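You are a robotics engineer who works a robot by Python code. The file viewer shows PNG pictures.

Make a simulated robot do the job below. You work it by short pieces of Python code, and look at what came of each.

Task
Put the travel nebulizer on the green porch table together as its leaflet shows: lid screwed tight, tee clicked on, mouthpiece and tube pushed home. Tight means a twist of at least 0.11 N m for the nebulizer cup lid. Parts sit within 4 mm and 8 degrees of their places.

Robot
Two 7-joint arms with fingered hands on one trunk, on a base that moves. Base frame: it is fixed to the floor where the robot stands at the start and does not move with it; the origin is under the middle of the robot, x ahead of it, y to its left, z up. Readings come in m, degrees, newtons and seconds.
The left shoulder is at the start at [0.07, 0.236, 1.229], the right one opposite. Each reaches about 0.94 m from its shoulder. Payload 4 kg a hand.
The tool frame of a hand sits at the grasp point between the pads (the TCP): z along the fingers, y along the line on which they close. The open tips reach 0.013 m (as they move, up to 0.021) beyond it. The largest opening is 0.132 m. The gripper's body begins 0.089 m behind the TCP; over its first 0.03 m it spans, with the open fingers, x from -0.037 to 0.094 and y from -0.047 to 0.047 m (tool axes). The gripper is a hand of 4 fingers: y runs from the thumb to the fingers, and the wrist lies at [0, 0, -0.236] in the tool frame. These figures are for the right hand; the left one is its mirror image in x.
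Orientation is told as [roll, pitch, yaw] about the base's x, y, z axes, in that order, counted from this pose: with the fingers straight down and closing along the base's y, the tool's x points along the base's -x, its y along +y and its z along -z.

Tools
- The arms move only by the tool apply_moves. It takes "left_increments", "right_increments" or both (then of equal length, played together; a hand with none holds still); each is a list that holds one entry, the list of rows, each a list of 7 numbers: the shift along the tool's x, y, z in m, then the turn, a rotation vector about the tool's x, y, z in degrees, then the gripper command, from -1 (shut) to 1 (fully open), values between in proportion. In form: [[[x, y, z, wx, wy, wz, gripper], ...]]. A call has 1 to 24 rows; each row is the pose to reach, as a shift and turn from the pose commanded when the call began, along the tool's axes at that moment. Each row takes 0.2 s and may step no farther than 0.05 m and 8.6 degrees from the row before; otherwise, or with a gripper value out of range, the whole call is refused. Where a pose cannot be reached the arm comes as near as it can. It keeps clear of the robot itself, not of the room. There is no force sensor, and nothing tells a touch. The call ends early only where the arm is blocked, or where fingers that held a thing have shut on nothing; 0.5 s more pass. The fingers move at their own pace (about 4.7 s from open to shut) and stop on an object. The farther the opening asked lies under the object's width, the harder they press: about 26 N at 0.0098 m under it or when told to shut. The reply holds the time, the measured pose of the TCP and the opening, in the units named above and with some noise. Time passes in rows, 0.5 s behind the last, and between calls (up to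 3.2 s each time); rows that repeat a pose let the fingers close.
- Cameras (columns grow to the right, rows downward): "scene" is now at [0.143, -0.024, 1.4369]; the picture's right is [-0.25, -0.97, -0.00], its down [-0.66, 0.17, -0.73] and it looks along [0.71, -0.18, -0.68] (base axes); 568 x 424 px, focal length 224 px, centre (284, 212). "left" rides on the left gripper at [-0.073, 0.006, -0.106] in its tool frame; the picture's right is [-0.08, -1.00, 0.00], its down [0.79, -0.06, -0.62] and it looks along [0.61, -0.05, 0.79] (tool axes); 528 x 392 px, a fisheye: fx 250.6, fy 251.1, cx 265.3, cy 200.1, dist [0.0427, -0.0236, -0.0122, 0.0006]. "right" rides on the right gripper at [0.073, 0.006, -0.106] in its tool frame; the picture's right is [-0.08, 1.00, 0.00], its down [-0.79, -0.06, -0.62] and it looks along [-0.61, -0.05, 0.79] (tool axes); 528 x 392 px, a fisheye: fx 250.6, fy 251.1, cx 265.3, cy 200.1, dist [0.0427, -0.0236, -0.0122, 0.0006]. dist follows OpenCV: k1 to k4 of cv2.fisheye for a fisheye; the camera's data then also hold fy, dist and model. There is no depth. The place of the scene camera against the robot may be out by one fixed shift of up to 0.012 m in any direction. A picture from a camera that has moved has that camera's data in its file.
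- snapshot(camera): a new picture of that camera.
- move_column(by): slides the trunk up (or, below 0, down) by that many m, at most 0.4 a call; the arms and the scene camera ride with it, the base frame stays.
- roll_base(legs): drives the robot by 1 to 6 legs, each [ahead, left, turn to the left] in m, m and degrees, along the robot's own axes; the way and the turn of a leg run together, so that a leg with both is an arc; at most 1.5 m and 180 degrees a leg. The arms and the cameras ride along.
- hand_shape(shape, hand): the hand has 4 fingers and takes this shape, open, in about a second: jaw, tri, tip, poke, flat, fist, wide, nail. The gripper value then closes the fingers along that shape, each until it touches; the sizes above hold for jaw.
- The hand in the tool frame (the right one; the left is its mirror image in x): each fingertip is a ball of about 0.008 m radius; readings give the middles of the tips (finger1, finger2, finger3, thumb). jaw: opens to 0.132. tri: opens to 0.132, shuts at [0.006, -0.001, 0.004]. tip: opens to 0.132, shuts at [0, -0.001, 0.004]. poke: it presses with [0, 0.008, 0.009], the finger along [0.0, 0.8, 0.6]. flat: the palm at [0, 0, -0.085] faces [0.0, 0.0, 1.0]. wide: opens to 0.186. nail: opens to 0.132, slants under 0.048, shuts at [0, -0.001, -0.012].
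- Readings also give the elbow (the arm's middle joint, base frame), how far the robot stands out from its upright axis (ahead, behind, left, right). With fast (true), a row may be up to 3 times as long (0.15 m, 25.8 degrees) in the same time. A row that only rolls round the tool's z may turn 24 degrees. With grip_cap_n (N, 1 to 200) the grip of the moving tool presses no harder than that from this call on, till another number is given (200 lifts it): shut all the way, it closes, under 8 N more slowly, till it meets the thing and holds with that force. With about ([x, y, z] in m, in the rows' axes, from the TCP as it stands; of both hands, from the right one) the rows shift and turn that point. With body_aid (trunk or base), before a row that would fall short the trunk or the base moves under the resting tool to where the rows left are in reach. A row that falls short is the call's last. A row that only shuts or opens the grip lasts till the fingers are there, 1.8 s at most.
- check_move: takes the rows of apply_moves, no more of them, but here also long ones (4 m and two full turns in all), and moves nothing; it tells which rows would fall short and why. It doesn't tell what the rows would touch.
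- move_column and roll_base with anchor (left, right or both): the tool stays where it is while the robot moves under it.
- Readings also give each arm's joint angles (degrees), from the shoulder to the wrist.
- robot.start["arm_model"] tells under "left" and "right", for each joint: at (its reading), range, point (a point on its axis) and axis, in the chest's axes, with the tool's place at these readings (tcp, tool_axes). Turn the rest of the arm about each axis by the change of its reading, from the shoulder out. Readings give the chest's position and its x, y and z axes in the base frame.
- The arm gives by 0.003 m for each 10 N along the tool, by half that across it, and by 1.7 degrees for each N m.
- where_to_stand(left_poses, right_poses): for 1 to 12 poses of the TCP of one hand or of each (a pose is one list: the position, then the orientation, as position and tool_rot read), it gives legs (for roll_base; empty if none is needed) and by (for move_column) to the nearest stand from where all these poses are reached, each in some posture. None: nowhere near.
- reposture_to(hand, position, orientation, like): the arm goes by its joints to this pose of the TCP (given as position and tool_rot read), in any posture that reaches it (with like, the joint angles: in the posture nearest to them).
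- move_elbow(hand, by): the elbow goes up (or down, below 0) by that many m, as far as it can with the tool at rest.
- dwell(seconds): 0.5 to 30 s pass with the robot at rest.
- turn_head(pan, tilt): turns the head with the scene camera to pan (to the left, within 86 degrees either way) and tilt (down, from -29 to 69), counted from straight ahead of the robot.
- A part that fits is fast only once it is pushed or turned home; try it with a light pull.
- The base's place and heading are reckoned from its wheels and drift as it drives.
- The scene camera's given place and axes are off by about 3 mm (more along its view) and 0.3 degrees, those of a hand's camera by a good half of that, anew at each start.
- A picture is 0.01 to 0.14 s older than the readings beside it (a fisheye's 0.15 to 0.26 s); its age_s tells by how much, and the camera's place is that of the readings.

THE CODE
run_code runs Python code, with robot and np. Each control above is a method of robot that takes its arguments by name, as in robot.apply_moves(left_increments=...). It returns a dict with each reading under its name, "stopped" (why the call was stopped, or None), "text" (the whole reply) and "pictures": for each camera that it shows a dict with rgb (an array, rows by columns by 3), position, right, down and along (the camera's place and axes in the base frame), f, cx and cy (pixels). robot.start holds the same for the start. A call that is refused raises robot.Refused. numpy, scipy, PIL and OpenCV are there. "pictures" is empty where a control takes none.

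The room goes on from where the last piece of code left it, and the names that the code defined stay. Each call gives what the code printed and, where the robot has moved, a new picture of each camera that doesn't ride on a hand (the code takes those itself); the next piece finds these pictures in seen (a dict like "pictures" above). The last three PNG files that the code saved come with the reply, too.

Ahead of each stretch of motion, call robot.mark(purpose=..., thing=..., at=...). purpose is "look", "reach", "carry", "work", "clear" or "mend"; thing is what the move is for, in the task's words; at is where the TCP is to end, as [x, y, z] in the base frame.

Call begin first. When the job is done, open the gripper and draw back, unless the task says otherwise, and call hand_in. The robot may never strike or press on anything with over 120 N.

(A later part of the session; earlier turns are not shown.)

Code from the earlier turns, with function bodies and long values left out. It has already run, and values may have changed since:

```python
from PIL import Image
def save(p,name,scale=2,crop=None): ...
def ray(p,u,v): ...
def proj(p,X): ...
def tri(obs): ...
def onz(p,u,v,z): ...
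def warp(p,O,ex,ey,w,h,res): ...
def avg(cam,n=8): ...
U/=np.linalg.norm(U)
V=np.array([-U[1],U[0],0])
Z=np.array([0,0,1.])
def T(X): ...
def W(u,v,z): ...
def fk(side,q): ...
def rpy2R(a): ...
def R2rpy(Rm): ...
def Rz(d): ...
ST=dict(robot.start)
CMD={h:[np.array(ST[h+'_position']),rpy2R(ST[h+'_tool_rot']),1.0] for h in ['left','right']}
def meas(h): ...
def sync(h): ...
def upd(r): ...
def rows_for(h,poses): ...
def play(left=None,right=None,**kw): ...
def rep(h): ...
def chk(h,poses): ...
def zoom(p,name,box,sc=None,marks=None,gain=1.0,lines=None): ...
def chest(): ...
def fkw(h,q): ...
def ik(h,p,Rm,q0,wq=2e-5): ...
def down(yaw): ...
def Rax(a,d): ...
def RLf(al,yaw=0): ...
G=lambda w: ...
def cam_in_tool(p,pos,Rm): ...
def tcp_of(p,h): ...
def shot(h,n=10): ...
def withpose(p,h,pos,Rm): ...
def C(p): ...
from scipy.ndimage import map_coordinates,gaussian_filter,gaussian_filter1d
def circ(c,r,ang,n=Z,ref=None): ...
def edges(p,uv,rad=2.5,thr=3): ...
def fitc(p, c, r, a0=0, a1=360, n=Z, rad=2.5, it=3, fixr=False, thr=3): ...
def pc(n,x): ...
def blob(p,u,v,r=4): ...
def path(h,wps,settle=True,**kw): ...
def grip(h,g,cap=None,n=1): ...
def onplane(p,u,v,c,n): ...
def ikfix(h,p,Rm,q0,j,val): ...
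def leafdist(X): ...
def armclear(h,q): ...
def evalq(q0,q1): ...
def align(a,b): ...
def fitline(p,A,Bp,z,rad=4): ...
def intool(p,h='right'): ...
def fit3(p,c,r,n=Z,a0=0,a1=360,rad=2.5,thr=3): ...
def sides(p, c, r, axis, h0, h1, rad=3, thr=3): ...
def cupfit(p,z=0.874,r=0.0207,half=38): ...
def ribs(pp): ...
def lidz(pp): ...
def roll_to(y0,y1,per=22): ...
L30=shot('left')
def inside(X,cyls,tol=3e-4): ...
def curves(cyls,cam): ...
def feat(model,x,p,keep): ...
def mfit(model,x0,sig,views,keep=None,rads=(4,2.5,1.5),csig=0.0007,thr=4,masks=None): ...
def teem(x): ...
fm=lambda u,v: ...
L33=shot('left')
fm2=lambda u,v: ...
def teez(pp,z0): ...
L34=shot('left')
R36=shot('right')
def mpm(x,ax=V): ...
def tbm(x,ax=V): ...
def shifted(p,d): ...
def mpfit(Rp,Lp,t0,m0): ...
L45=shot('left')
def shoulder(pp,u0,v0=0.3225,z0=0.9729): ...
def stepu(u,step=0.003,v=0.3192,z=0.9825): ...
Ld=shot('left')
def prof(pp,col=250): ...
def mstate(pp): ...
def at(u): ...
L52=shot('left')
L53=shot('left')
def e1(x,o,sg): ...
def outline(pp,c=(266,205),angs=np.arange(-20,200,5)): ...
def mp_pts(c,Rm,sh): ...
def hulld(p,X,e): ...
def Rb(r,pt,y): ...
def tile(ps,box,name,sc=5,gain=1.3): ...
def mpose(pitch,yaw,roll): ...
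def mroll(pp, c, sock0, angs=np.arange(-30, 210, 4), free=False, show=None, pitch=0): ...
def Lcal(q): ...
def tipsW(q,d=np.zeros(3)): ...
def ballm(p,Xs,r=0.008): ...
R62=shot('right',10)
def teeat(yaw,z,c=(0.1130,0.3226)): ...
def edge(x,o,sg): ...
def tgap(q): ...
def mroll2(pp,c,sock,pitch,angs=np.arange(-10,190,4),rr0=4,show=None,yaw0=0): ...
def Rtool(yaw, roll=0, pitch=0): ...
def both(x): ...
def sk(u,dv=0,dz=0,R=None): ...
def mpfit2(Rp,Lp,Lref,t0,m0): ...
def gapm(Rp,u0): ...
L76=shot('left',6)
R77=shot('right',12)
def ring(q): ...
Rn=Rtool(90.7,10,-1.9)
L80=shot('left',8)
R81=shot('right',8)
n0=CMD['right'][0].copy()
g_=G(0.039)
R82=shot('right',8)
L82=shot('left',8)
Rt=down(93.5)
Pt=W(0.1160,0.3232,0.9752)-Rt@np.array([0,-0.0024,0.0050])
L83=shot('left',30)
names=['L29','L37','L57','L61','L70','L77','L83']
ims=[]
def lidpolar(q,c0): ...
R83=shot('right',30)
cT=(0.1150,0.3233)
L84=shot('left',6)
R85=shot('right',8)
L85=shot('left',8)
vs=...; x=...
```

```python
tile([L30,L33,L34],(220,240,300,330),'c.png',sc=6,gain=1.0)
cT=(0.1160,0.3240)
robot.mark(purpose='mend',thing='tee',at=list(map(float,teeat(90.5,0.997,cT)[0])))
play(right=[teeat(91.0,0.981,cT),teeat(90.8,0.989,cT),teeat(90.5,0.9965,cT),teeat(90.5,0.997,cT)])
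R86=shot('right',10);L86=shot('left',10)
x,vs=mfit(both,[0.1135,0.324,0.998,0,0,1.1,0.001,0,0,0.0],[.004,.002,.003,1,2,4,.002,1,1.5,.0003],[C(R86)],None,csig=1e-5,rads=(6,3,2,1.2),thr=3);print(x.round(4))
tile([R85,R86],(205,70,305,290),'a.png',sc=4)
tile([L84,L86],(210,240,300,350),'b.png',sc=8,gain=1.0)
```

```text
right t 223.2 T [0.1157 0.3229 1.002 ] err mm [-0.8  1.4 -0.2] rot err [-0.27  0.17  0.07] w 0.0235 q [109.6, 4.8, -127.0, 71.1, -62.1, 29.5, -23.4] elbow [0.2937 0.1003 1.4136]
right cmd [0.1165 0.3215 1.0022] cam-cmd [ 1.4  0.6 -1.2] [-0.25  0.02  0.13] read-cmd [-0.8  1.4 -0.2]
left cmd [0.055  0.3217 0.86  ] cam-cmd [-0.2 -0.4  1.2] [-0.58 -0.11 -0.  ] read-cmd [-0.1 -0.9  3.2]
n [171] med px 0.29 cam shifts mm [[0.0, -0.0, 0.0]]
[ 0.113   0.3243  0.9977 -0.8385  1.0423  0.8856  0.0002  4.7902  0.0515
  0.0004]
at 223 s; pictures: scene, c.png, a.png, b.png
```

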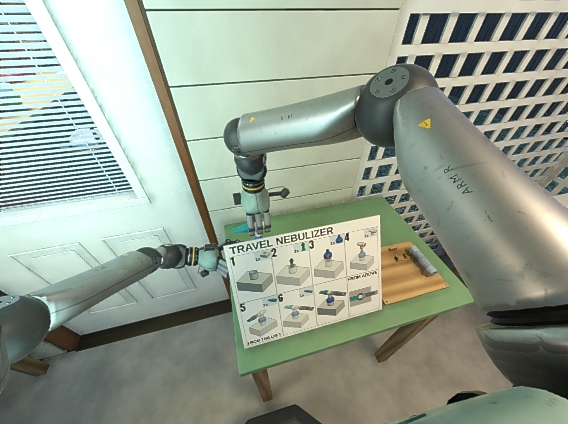

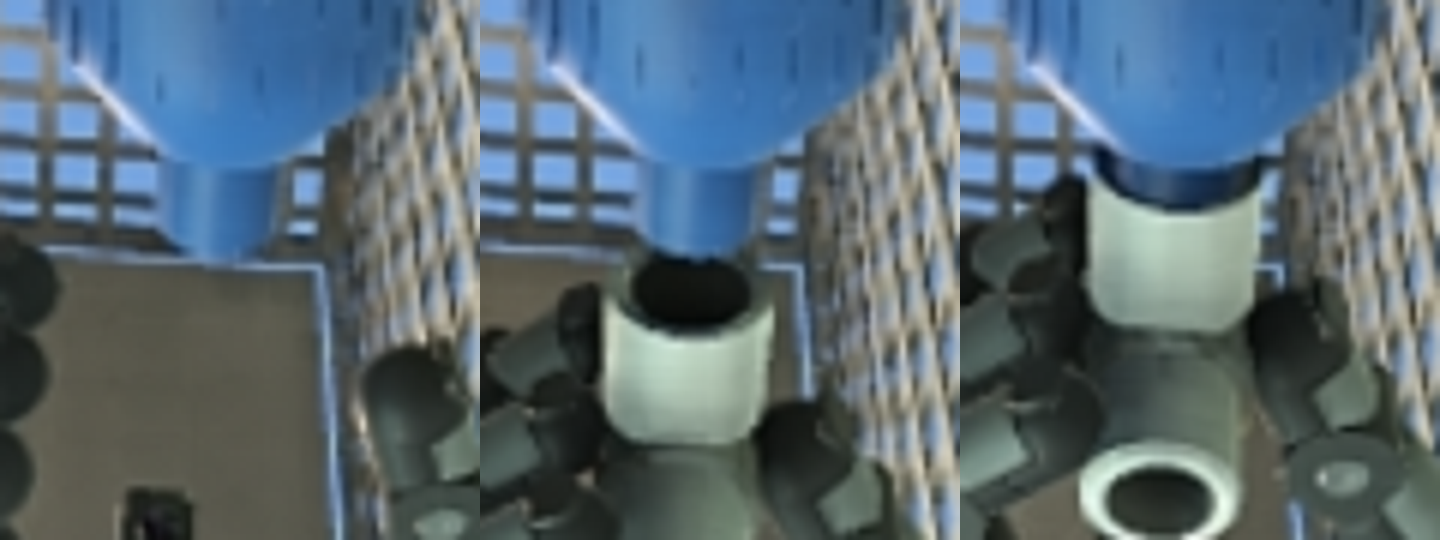

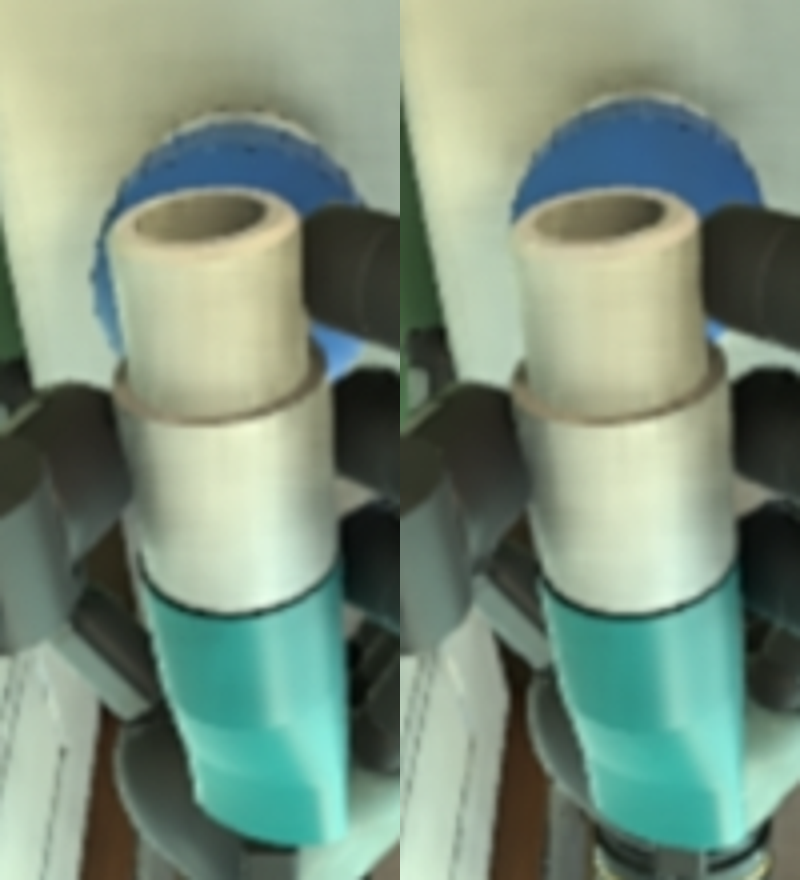

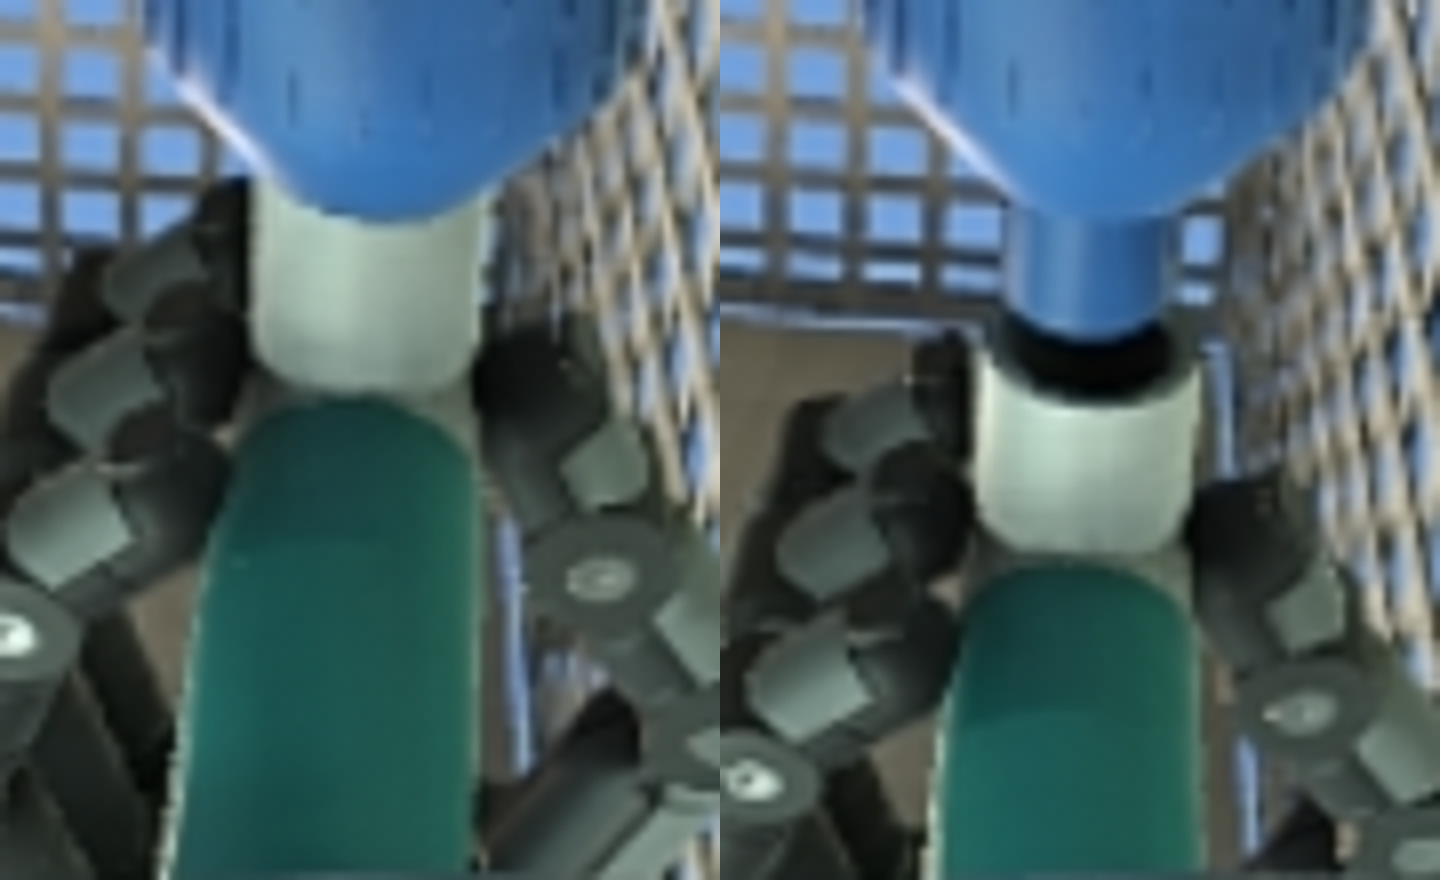

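```python
def lidm(x): return [(W(x[0],x[1],x[2]),Z,x[3],-x[4],0)]
def lidfit(q,c0,z=0.922,r=0.0245,sr=1e-5):
    p=C(q);p2=dict(p);a=p['rgb'].astype(float);b=np.clip(128+(a[...,2]-a[...,0])*1.2,0,255);p2['rgb']=np.stack([b]*3,-1)
    x,vs=mfit(lidm,[c0[0],c0[1],z,r,0.016],[.004,.004,1e-5,sr,1e-5],[p2],None,csig=1e-5,rads=(5,3,1.5),thr=15,masks=[lambda u,v:(v<112)|(u<229)]);print(x.round(4));return vs
vs=lidfit(R83,(0.115,0.3233));zoom(C(R83),'a.png',(210,70,310,170),marks=vs[0][1])
lidfit(R85,(0.115,0.3233))
vs=lidfit(R86,(0.115,0.3233));zoom(C(R86),'b.png',(210,70,310,170),marks=vs[0][1])
```

```text
n [6] med px 0.55 cam shifts mm [[-0.0, 0.0, 0.0]]
[0.1154 0.3182 0.922  0.0245 0.016 ]
n [11] med px 0.20 cam shifts mm [[0.0, 0.0, -0.0]]
[0.1139 0.3225 0.922  0.0245 0.016 ]
n [14] med px 0.19 cam shifts mm [[0.0, 0.0, 0.0]]
[0.1141 0.323  0.922  0.0245 0.016 ]
at 223 s; pictures: a.png, b.png
```

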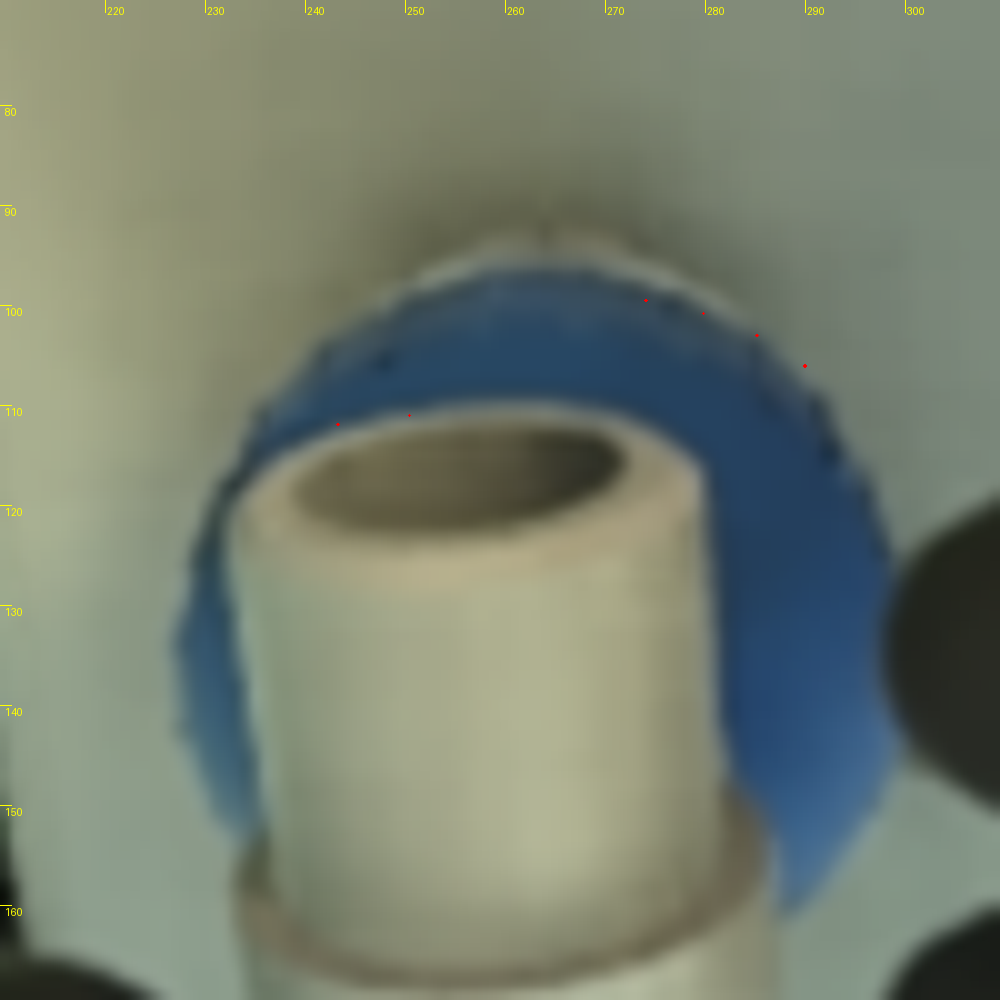

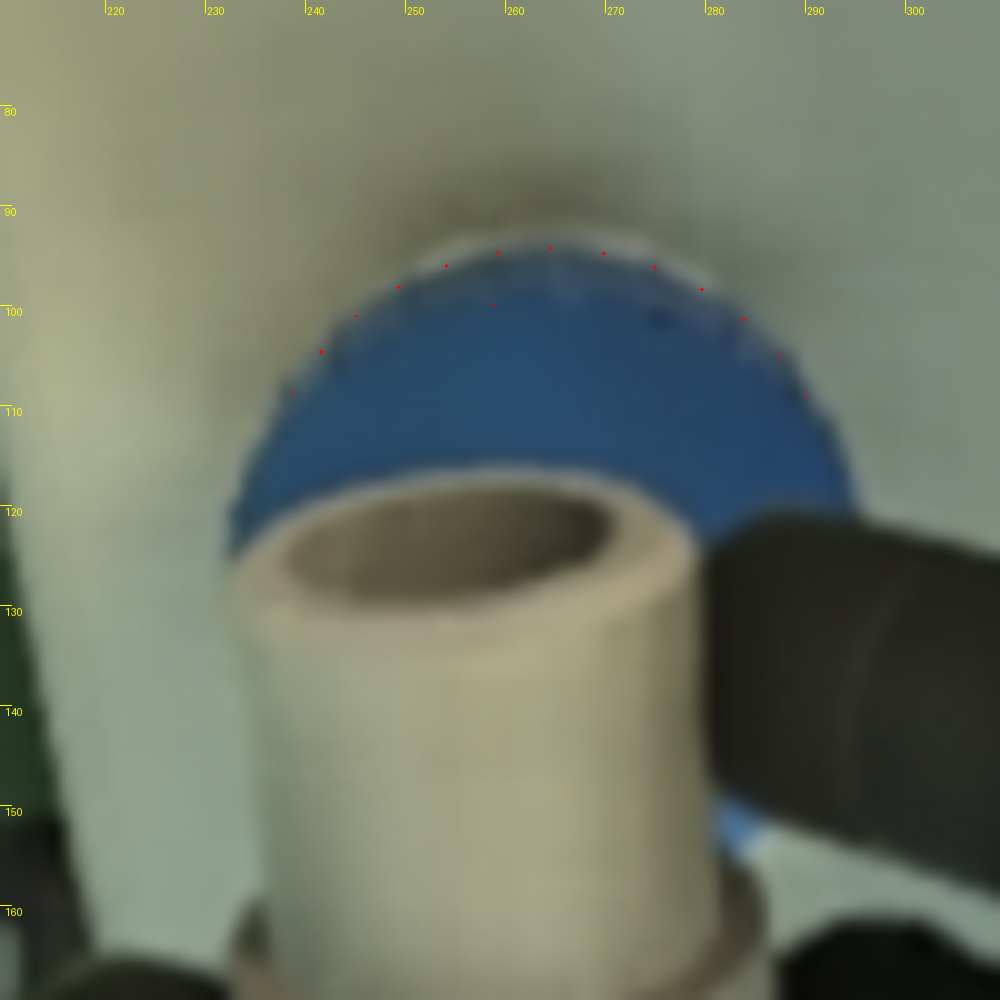

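```python
cT=(0.1160,0.3238)
robot.mark(purpose='work',thing='tee',at=list(map(float,teeat(90.7,0.9665,cT)[0])))
play(right=[teeat(90.7,z,cT) for z in (0.993,0.987,0.980,0.9745,0.970,0.967,0.9665)])
L87=shot('left',6);print(tgap(L87))
play(right=[teeat(90.7,z,cT) for z in (0.9725,0.9752,0.9755)])
R88=shot('right',8);L88=shot('left',8);print(tgap(L88))
x,vs=mfit(both,[0.113,0.324,0.976,0,0,1.1,0.001,0,0,0.0],[.004,.002,.003,1,2,4,.002,1,1.5,.0003],[C(R88)],None,csig=1e-5,rads=(6,3,2,1.2),thr=3);print(x.round(4))
tile([R86,R88],(205,90,305,290),'a.png',sc=5)
tile([L85,L87,L88],(210,255,300,350),'b.png',sc=6)
```

```text
right t 224.7 T [0.1161 0.3216 0.9761] err mm [-0.4  0.3  4.4] rot err [-0.14  0.01 -0.23] w 0.0234 q [106.9, 4.5, -127.5, 70.3, -60.6, 27.4, -23.1] elbow [0.2925 0.1051 1.3911]
left cmd [0.055  0.3217 0.86  ] cam-cmd [-0.2 -0.6  1.3] [-0.58 -0.09  0.  ] read-cmd [-0.1 -1.   3.2]
('stem edge', np.float64(267.55), 'bar edge', np.float64(288.15))
right t 225.6 T [0.1157 0.3206 0.9786] err mm [-0.8 -0.7 -2.1] rot err [-0.27  0.17 -0.03] w 0.0237 q [107.1, 4.6, -127.3, 70.5, -60.9, 27.6, -23.2] elbow [0.2932 0.1054 1.3925]
right cmd [0.1165 0.3213 0.9807] cam-cmd [ 1.2  0.3 -2.8] [-0.33 -0.01 -0.2 ] read-cmd [-0.8 -0.7 -2.1]
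left cmd [0.055  0.3217 0.86  ] cam-cmd [-0.1 -0.6  1.3] [-0.58 -0.13 -0.  ] read-cmd [-0.1 -1.   3.4]
('stem edge', np.float64(267.55), 'bar edge', np.float64(288.15))
n [173] med px 0.32 cam shifts mm [[-0.0, -0.0, -0.0]]
[ 0.1134  0.3243  0.9765  0.7299 -0.2518  1.0098  0.0003  4.7916 -0.3209
  0.0004]
at 226 s; pictures: scene, a.png, b.png
```

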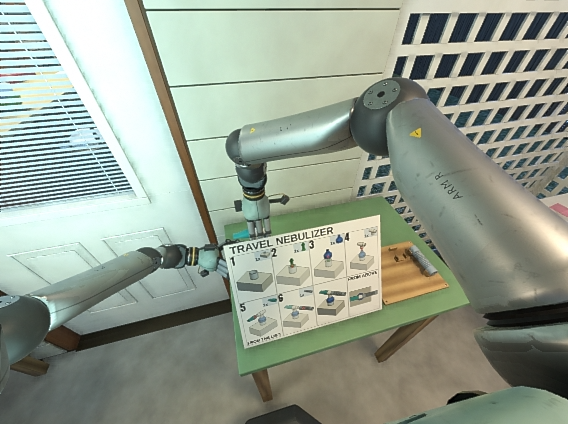

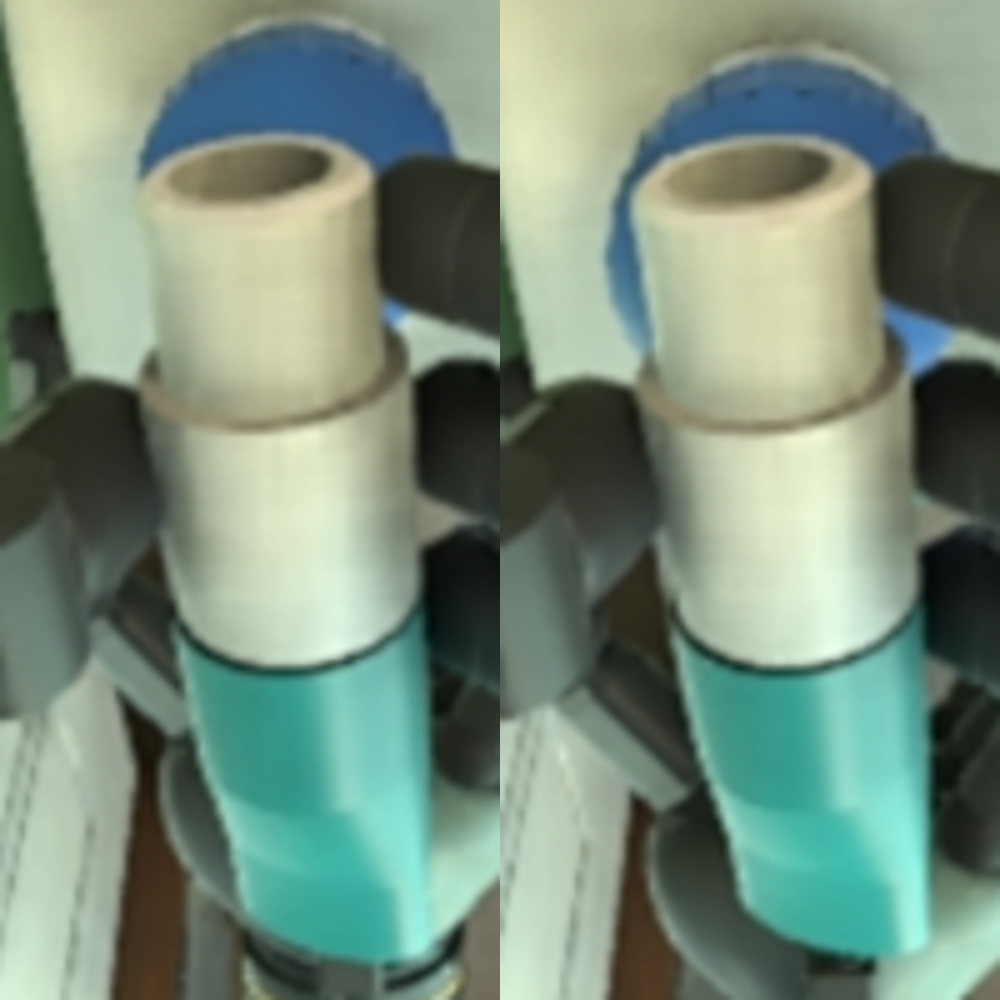

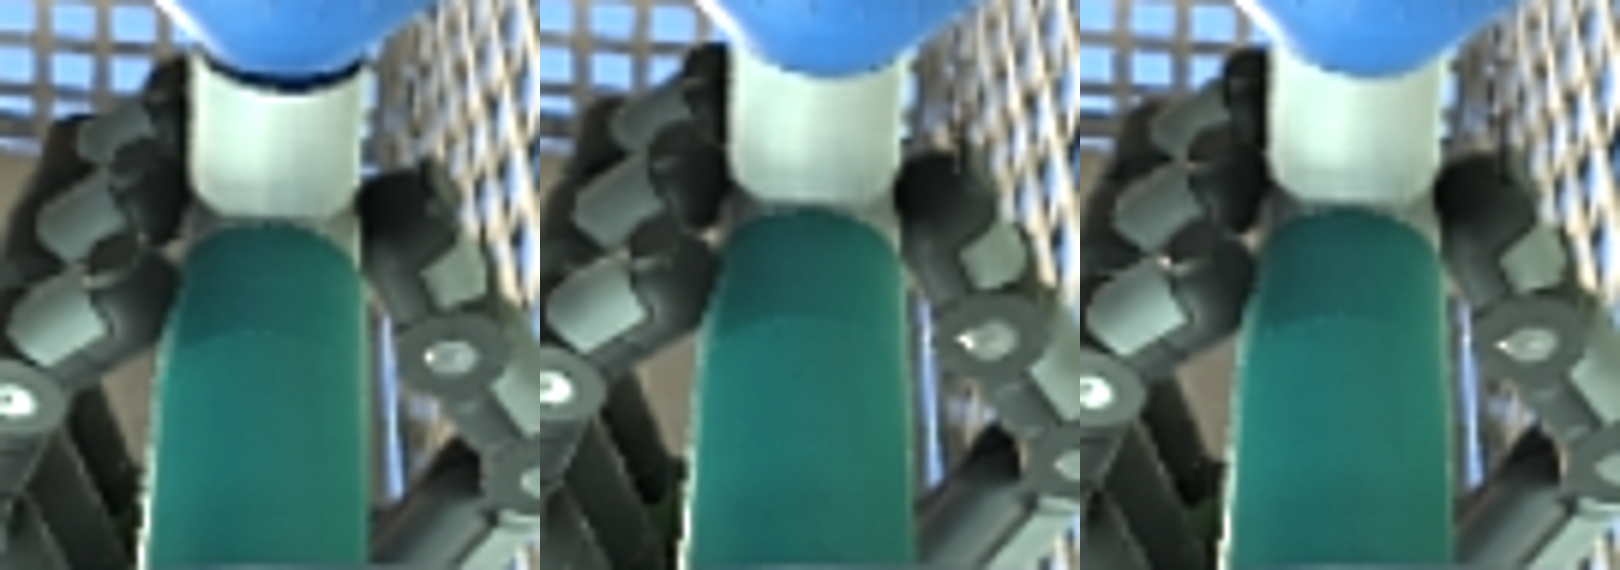

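```python
def mroll3(pp,c,sock,pitch,**kw):
    q=dict(pp);a=pp['rgb'].copy();a[...,2]=a[...,1];q['rgb']=a;return mroll2(q,c,sock,pitch,**kw)
n0=teeat(90.7,0.9727,cT);g_=G(0.038)
robot.mark(purpose='clear',thing='tee',at=list(map(float,n0[0])))
play(right=[n0,(n0[0],n0[1],g_)])
R89=shot('right',10);L89=shot('left',6);print(tgap(L89))
x,vs=mfit(both,[0.113,0.324,0.9735,0,0,1.1,0.001,0,0,0.0],[.004,.002,.003,1,2,4,.002,1,1.5,.0003],[C(R89)],None,csig=1e-5,rads=(6,3,2,1.2),thr=3);print(x.round(4))
s=(W(*x[:3])-0.0149*U-R89['cmd'][0])@R89['cmd'][1]
r=mroll3(R89,(271,262),s*[1,-1,-1],-2.2,show='a.png')
Rg=Rtool(91,r[1],0);Pg=W(0.070,0.3232,0.9728)-Rg@np.array([0,-0.003,0.005])
chk('right',path('right',[(Pg,Rg,g_)],step=0.016,rstep=6))
```

```text
right t 227.1 T [0.1163 0.3222 0.9765] err mm [-0.2  0.9 -1.4] rot err [-0.19  0.23 -0.03] w 0.0382 q [106.9, 4.5, -127.4, 70.3, -60.9, 27.6, -23.2] elbow [0.2924 0.1036 1.3913]
right cmd [0.1165 0.3213 0.9779] cam-cmd [ 1.3  1.2 -1. ] [-0.21 -0.06 -0.12] read-cmd [-0.2  0.9 -1.4]
left cmd [0.055  0.3217 0.86  ] cam-cmd [-0.2 -0.6  1.2] [-0.59 -0.12  0.07] read-cmd [-0.2 -1.1  3.2]
('stem edge', np.float64(267.55), 'bar edge', np.float64(288.2))
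n [176] med px 0.31 cam shifts mm [[0.0, 0.0, -0.0]]
[ 0.1128  0.3233  0.9744  0.4882 -0.4462  1.0647  0.0006  4.1756  0.6428
  0.0002]
yaw,roll,L,a,b [  1.5263 -25.0326   0.0618   0.0145   0.0079] 13.4
right hand would fall short: row 4, 5, 6, 7 (row 4: joint 3 at its end (1 is at the shoulder); short by 0.007 m and 4.0 degrees; another posture of the arm reaches the last pose; with body_aid the robot looks for a place from which the rows are in reach)
right fingertips at the last pose, as now bent (base frame): [[0.668, -0.004, 0.985], [0.653, 0.014, 0.985], [0.638, 0.031, 0.984], [0.692, 0.047, 0.962]]
at 227 s; pictures: scene, a.png
```

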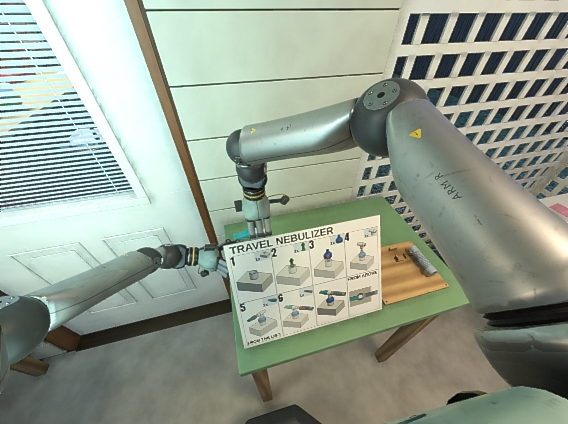

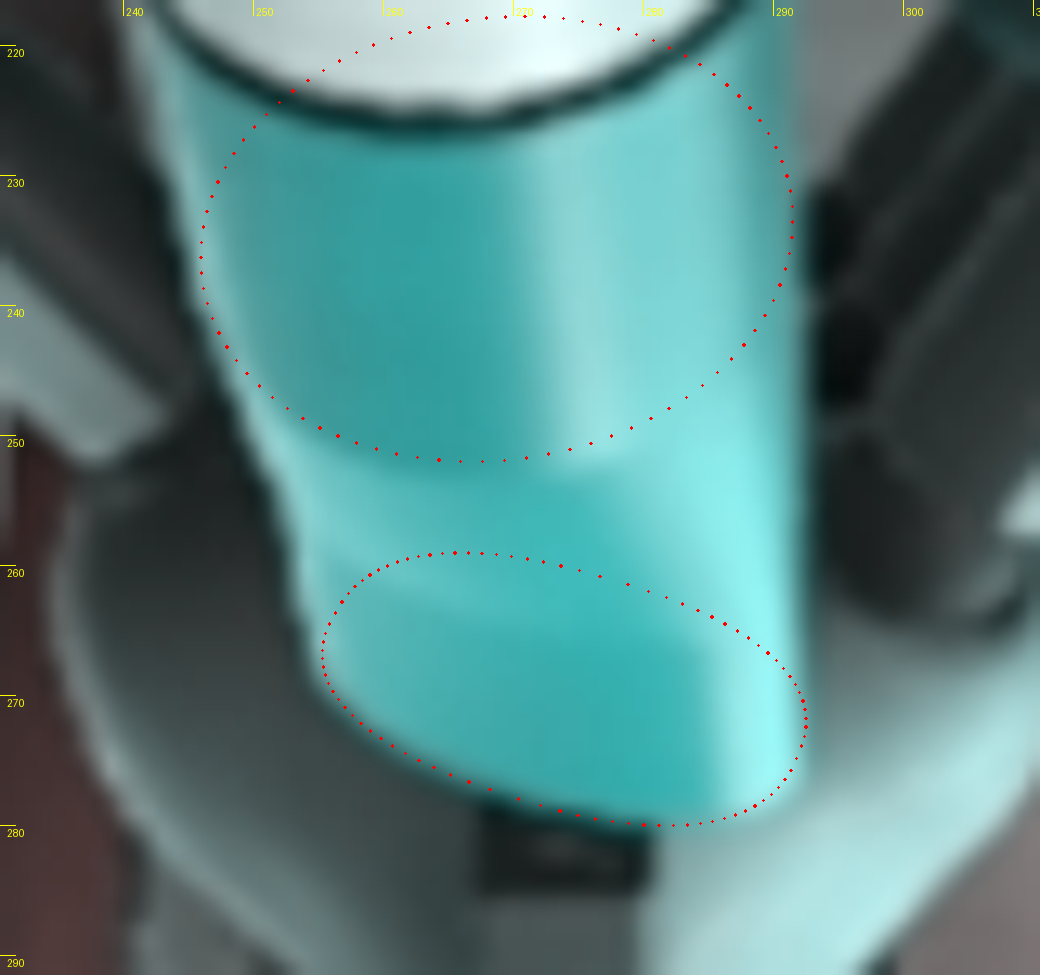

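```python
Rg=Rtool(91,-13,0);Pg=W(0.0705,0.3228,0.9735)-Rg@np.array([0,-0.003,0.0052])
ps=path('right',[(Pg,Rg,G(0.037))],step=0.016,rstep=5)
chk('right',ps)
r=robot.check_move(right_increments=[[list(map(float,x)) for x in rows_for('right',ps)]])
if 'every row' in r['text']:
    robot.mark(purpose='mend',thing='mouthpiece',at=list(map(float,Pg)))
    play(right=ps)
    R90=shot('right',10);L90=shot('left',8);print(tgap(L90),ring(L90))
    x,vs=mfit(both,[0.1135,0.3235,0.9735,0,0,1.1,0.001,0,0,0.0],[.004,.002,.003,.5,.5,2,.002,1,1.5,.0003],[C(R90)],None,csig=1e-5,rads=(7,4,2,1.2),thr=3);print(x.round(4))
    zoom(vs[0][0],'a.png',(180,20,340,250),gain=1.1,marks=np.vstack([vs[0][1],ballm(C(R90),tipsW(R90))]))
    zoom(Lcal(L90),'b.png',(190,255,310,350),gain=1.4,marks=np.vstack([ballm(Lcal(L90),tipsW(R90))]))
```

```text
every row is in reach
right fingertips at the last pose, as now bent (base frame): [[0.666, -0.006, 0.98], [0.651, 0.012, 0.98], [0.636, 0.03, 0.979], [0.693, 0.047, 0.968]]
right t 229.1 T [0.0698 0.3183 0.9786] err mm [-0.7 -2.8 -0.6] rot err [0.04 0.42 0.17] w 0.037 q [100.7, -15.4, -144.5, 38.8, -65.3, 60.7, -34.5] elbow [0.1811 0.094  1.3451]
right cmd [0.0705 0.321  0.9792] cam-cmd [ 0.4 -1.3  0.6] [-0.26  0.36  0.04] read-cmd [-0.7 -2.8 -0.6]
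left cmd [0.055  0.3217 0.86  ] cam-cmd [-0.3 -0.7  1.2] [-0.59 -0.14  0.07] read-cmd [-0.2 -1.1  3.2]
('stem edge', np.float64(267.35), 'bar edge', np.float64(288.15)) (np.float64(288.3), np.float64(305.9), np.float64(17.6))
n [150] med px 0.25 cam shifts mm [[-0.0, -0.0, 0.0]]
[ 0.115   0.3244  0.9735  0.5606 -0.1919  1.1476  0.0009  4.7487 -0.1785
  0.0001]
at 229 s; pictures: scene, a.png, b.png
```

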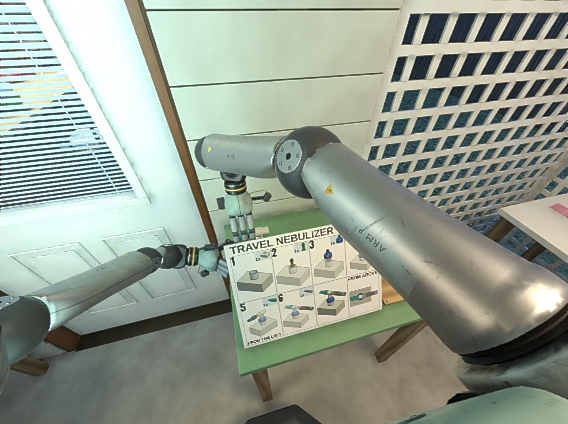

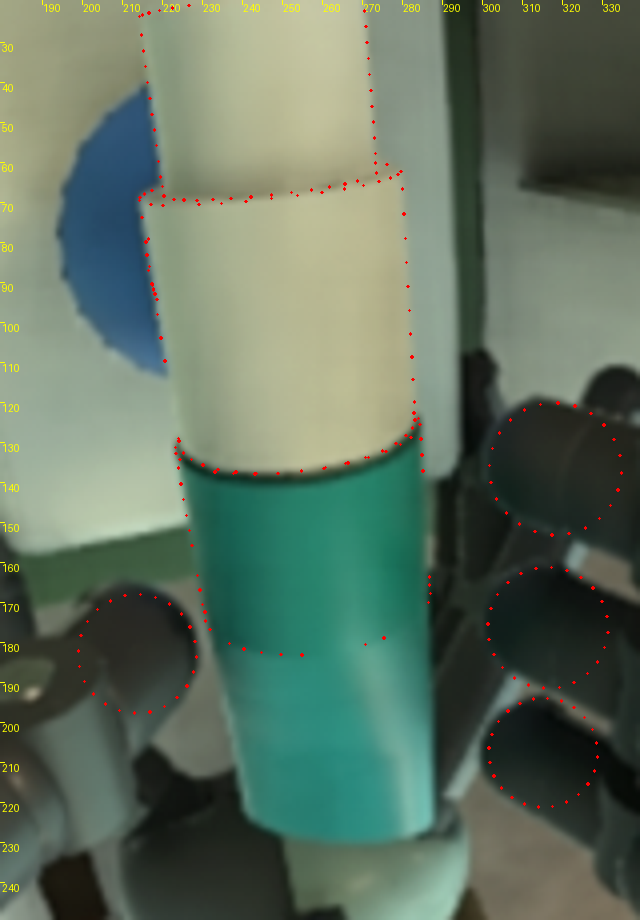

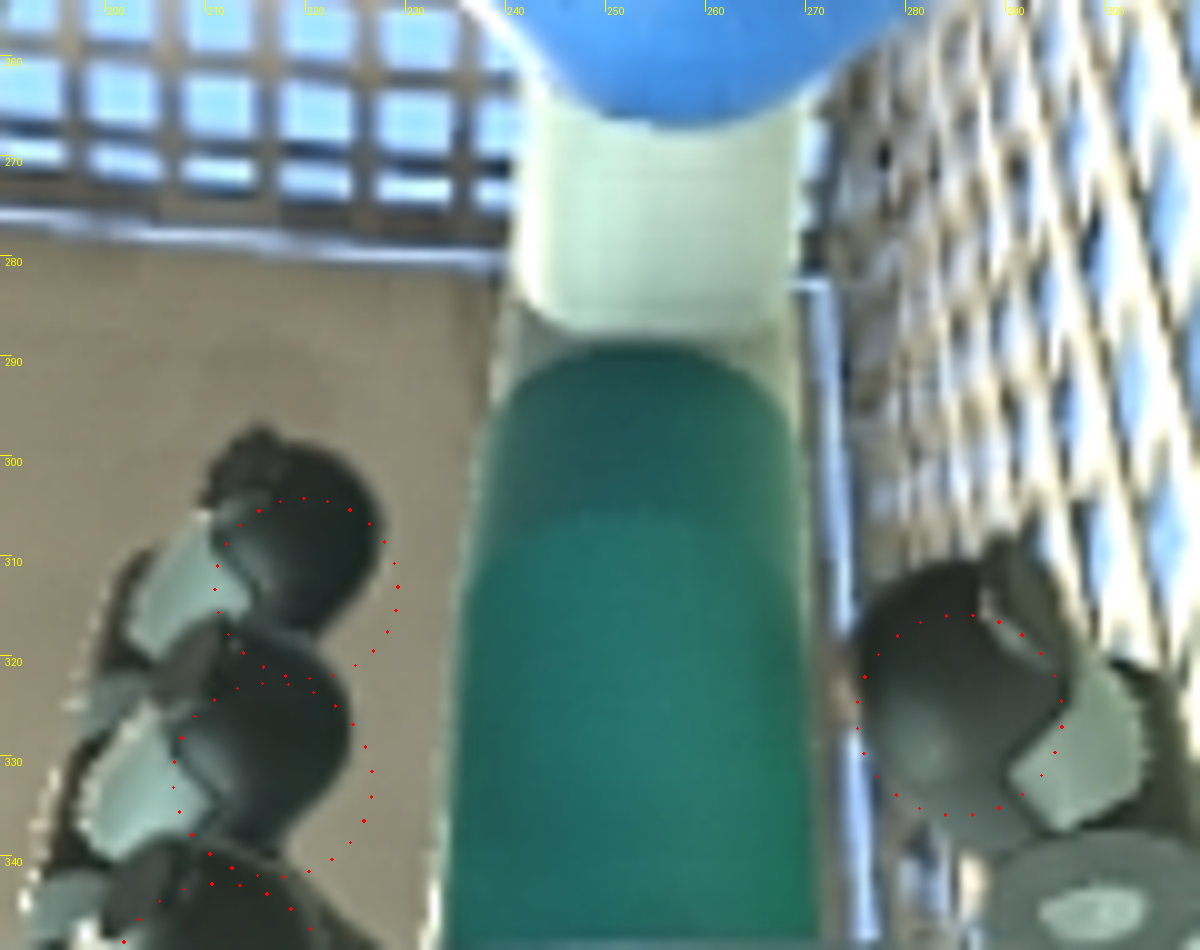

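```python
mroll3(R90,(264,212),(0.029,0.0038,-0.005),-2.2)
Pg=Pg+0.0008*V
play(right=[(Pg,Rg,G(0.031)),(Pg,Rg,-1)],grip_cap_n=8)
R91=shot('right',8);print(ST['right_fingertips'])
ax=Rz(1.1)@U
robot.mark(purpose='mend',thing='mouthpiece',at=list(map(float,Pg-0.035*ax)))
play(right=[(Pg-d*ax,Rg,-1) for d in (0.003,0.007,0.010)])
R92=shot('right',8);L92=shot('left',6);print(tgap(L92))
tile([R90,R91,R92],(205,70,305,250),'a.png',sc=5)
```

```text
yaw,roll,L,a,b [  0.1717 -10.6141   0.0609   0.0147   0.0078] 11.5
right t 230.6 T [0.0699 0.32   0.9783] err mm [-0.6 -1.8 -0.9] rot err [-0.04  0.36  0.17] w 0.0285 q [100.6, -15.5, -144.7, 38.5, -65.2, 60.9, -34.5] elbow [0.181  0.0973 1.3453]
right cmd [0.0705 0.3218 0.9792] cam-cmd [ 0.4 -1.4 -1.3] [-0.35  0.34 -0.02] read-cmd [-0.6 -1.8 -0.9]
[[0.023, 0.0193, 0.0038], [-0.0004, 0.0195, 0.0047], [-0.0227, 0.0197, 0.0037], [-0.0001, -0.0218, 0.0031]]
right t 231.7 T [0.0593 0.3175 0.9793] err mm [-1.3 -4.2  0.1] rot err [-0.04  0.36  0.17] w 0.0276 q [100.4, -17.0, -145.5, 37.5, -64.8, 62.0, -33.6] elbow [0.1687 0.095  1.3442]
right cmd [0.0605 0.3217 0.9792] cam-cmd [-0.3 -2.4  0.2] [-0.25  0.2   0.02] read-cmd [-1.3 -4.2  0.1]
left cmd [0.055  0.3217 0.86  ] cam-cmd [-0.7 -0.1  1.5] [-0.48 -0.21 -0.03] read-cmd [-0.2 -1.3  3.3]
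('stem edge', np.float64(267.55), 'bar edge', np.float64(287.65))
at 232 s; pictures: scene, a.png
```

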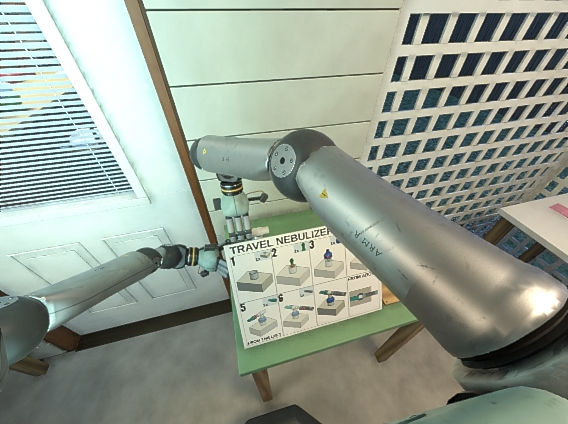

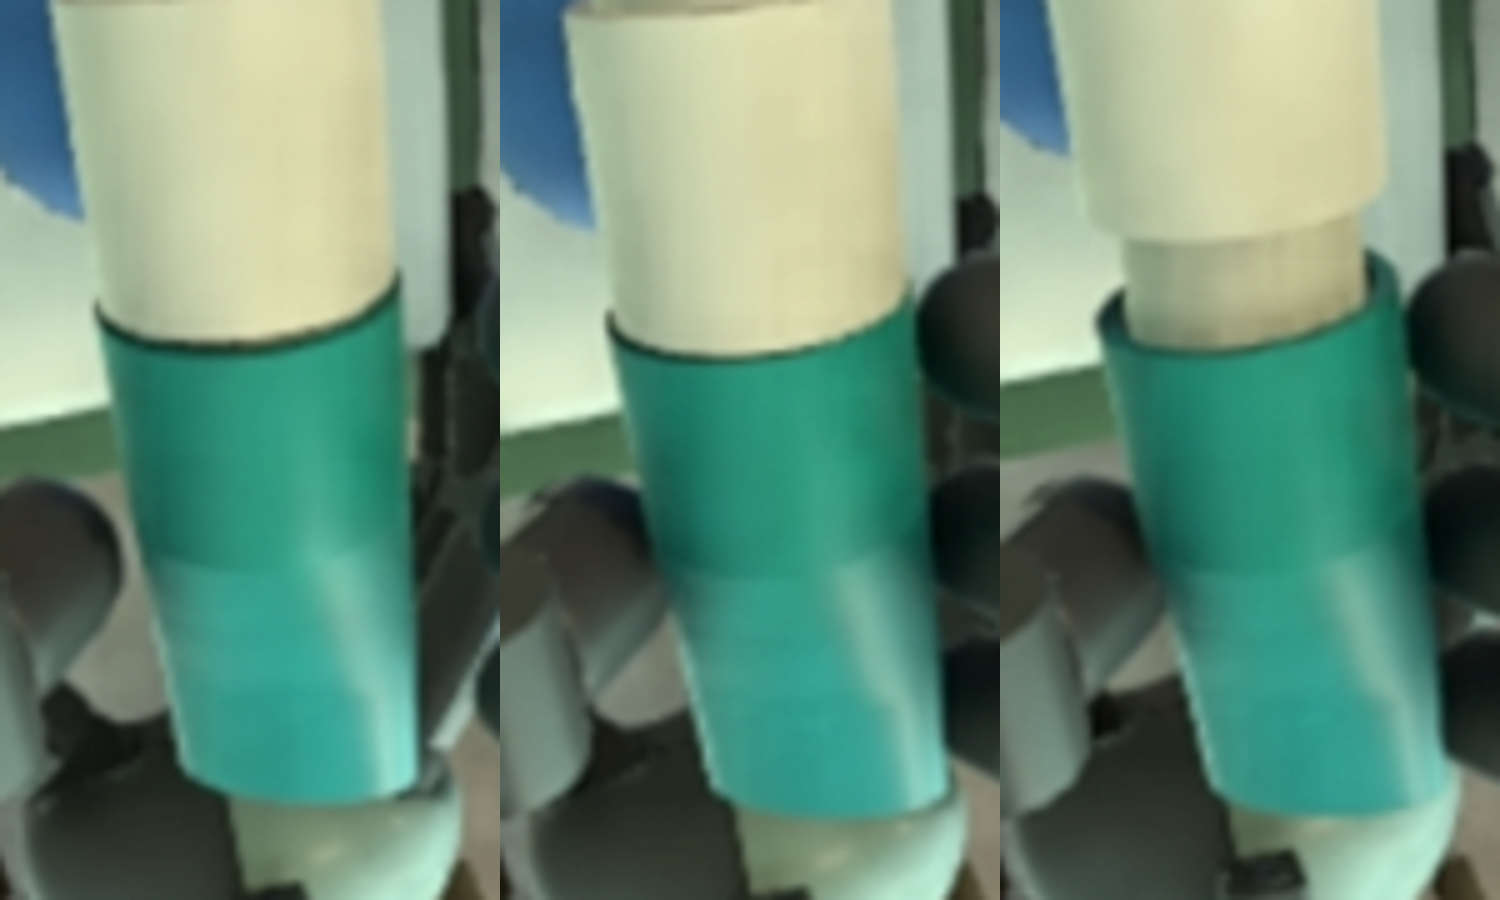

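```python
offA=np.array([0,-0.003,0.0048])
def ma(u,roll,dv=0,dz=0,yaw=91,pitch=0):
    R=Rtool(yaw,roll,pitch);return (W(u,0.3228+(u-0.0705)*0.018+dv,0.9735+dz)-R@offA,R,-1)
play(right=[ma(0.0605,-9,0.0008),ma(0.060,-3,0.0003),ma(0.0595,3),ma(0.059,8),ma(0.059,10)],grip_cap_n=10)
R93=shot('right',8);L93=shot('left',6);print(tgap(L93),ST['right_fingertips'])
x,vs=mfit(both,[0.1135,0.3235,0.9735,0,0,1.1,0.011,0,0,0.0],[.004,.002,.003,.5,.5,2,.003,1,1.5,.0003],[C(R93)],None,csig=1e-5,rads=(7,4,2,1.2),thr=3);print(x.round(4))
tile([R92,R93],(205,40,305,250),'a.png',sc=5)
tile([L89,L92,L93],(210,255,300,350),'b.png',sc=6)
```

```text
right t 233.8 T [0.0583 0.317  0.9767] err mm [-0.7 -1.8 -1. ] rot err [ 0.05  0.56 -0.13] w 0.0237 q [105.1, 3.4, -119.5, 77.2, -62.0, 11.3, -15.5] elbow [0.2827 0.1082 1.3841]
right cmd [0.0591 0.3188 0.9777] cam-cmd [ 1.2 -2.9 -1.4] [-0.24  0.34 -0.13] read-cmd [-0.7 -1.8 -1. ]
left cmd [0.055  0.3217 0.86  ] cam-cmd [-0.9 -0.2  1.4] [-0.64 -0.21  0.03] read-cmd [ 0.  -1.2  2. ]
('stem edge', np.float64(267.9), 'bar edge', np.float64(287.45)) [[0.0236, 0.0187, 0.0031], [-0.0004, 0.0195, 0.0047], [-0.0229, 0.0168, 0.0034], [0.0003, -0.0195, 0.0023]]
n [116] med px 0.30 cam shifts mm [[-0.0, -0.0, -0.0]]
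[0.1148 0.3266 0.9745 1.6096 1.7546 8.4945 0.0117 4.666  1.0429 0.001 ]
at 234 s; pictures: scene, a.png, b.png
```

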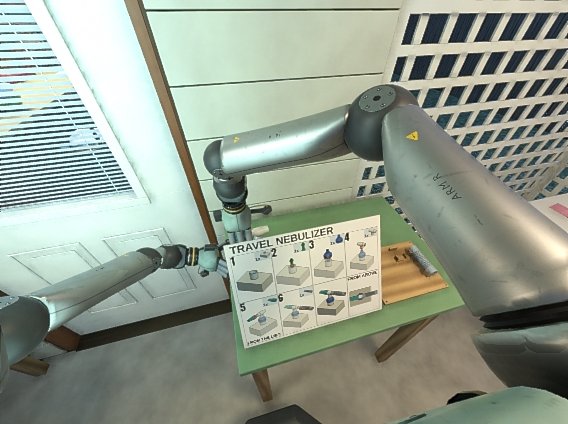

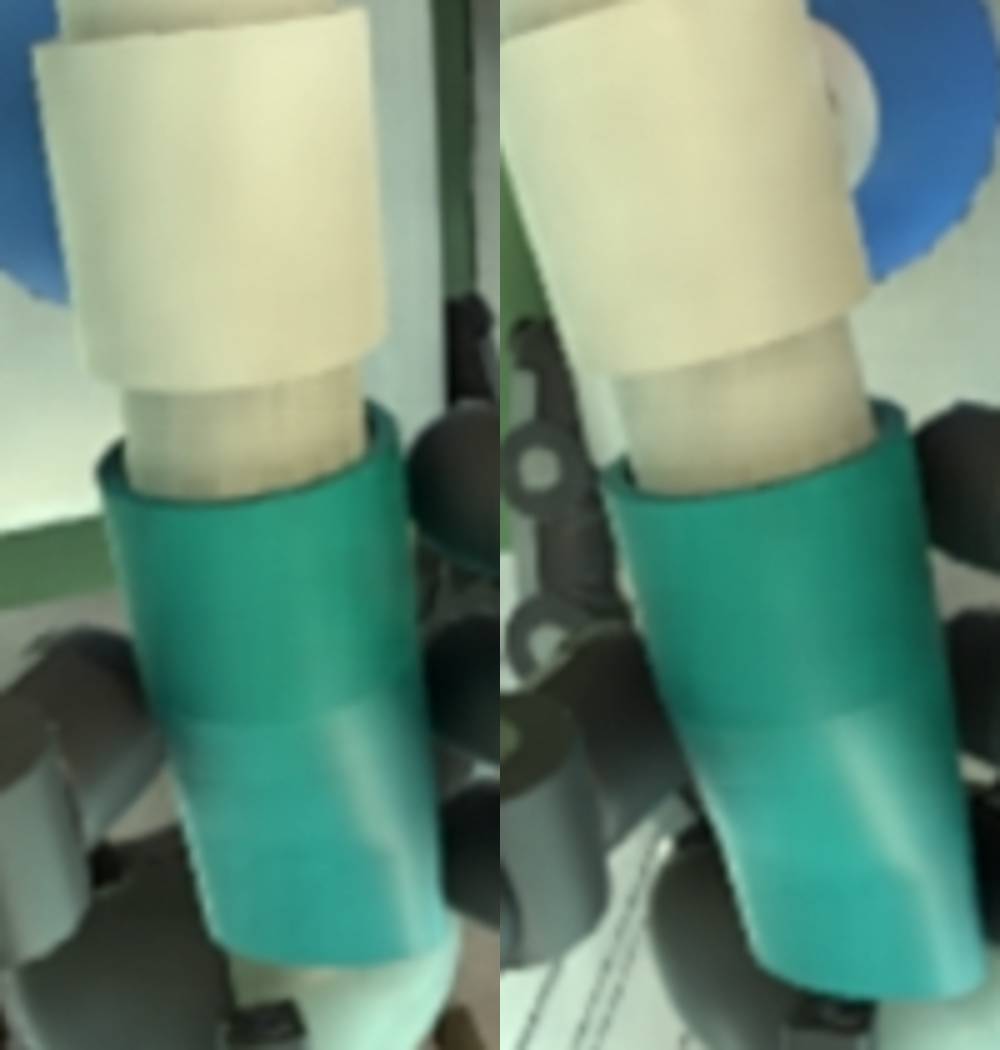

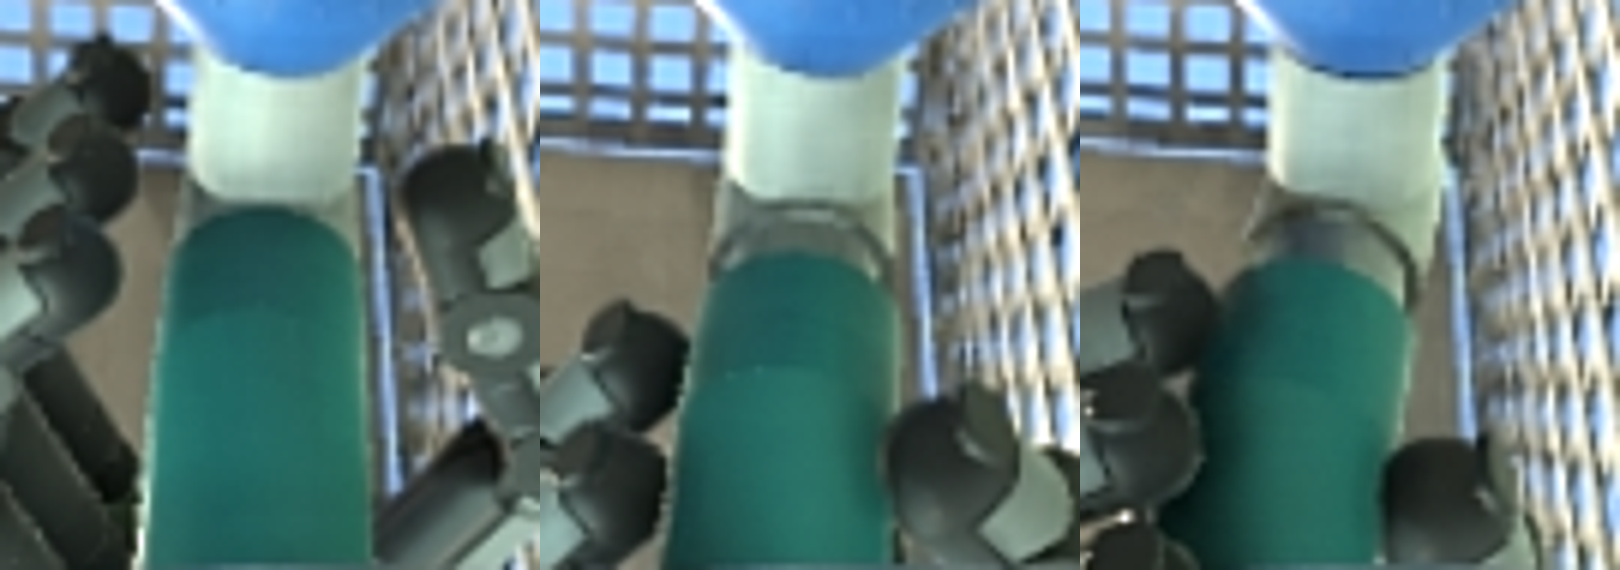

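```python
tile([L45,Ld,L52,L53,L76,L80],(232,250,280,300),'c.png',sc=5,gain=1.0)
robot.mark(purpose='mend',thing='tee',at=list(map(float,ma(0.060,10,0.0055)[0])))
play(right=[ma(0.0595,10,0.002),ma(0.060,10,0.004),ma(0.060,10,0.0053),ma(0.060,10,0.0055)])
R94=shot('right',8);L94=shot('left',6);print(tgap(L94),ST['right_fingertips'])
x,vs=mfit(both,[0.1140,0.3235,0.9735,0,0,2,0.011,0,0,0.0],[.004,.003,.003,.5,.5,3,.003,1,2.5,.0003],[C(R94)],None,csig=1e-5,rads=(8,5,3,2,1.2),thr=3);print(x.round(4))
tile([R93,R94],(195,40,305,250),'a.png',sc=5)
tile([L89,L93,L94],(210,255,300,350),'b.png',sc=6)
```

```text
right t 234.7 T [0.0584 0.322  0.9782] err mm [-1.7 -2.4  0.5] rot err [ 0.05  0.56 -0.13] w 0.0237 q [104.9, 3.0, -119.7, 75.7, -62.0, 12.0, -16.4] elbow [0.2826 0.1059 1.3865]
right cmd [0.0601 0.3243 0.9777] cam-cmd [ 1.8 -1.8 -0.5] [-0.32  0.22 -0.11] read-cmd [-1.7 -2.4  0.5]
left cmd [0.055  0.3217 0.86  ] cam-cmd [-0.9 -0.2  1.5] [-0.64 -0.21  0.03] read-cmd [ 0.  -1.2  2. ]
('stem edge', np.float64(268.4), 'bar edge', np.float64(287.8)) [[0.0225, 0.0201, 0.0045], [-0.0004, 0.0195, 0.0047], [-0.0229, 0.0168, 0.0034], [0.0003, -0.0195, 0.0023]]
n [95] med px 0.24 cam shifts mm [[-0.0, -0.0, -0.0]]
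[0.1149 0.3274 0.9746 0.6771 2.0663 2.7235 0.0106 3.3466 1.2705 0.0006]
at 235 s; pictures: scene, c.png, a.png, b.png
```

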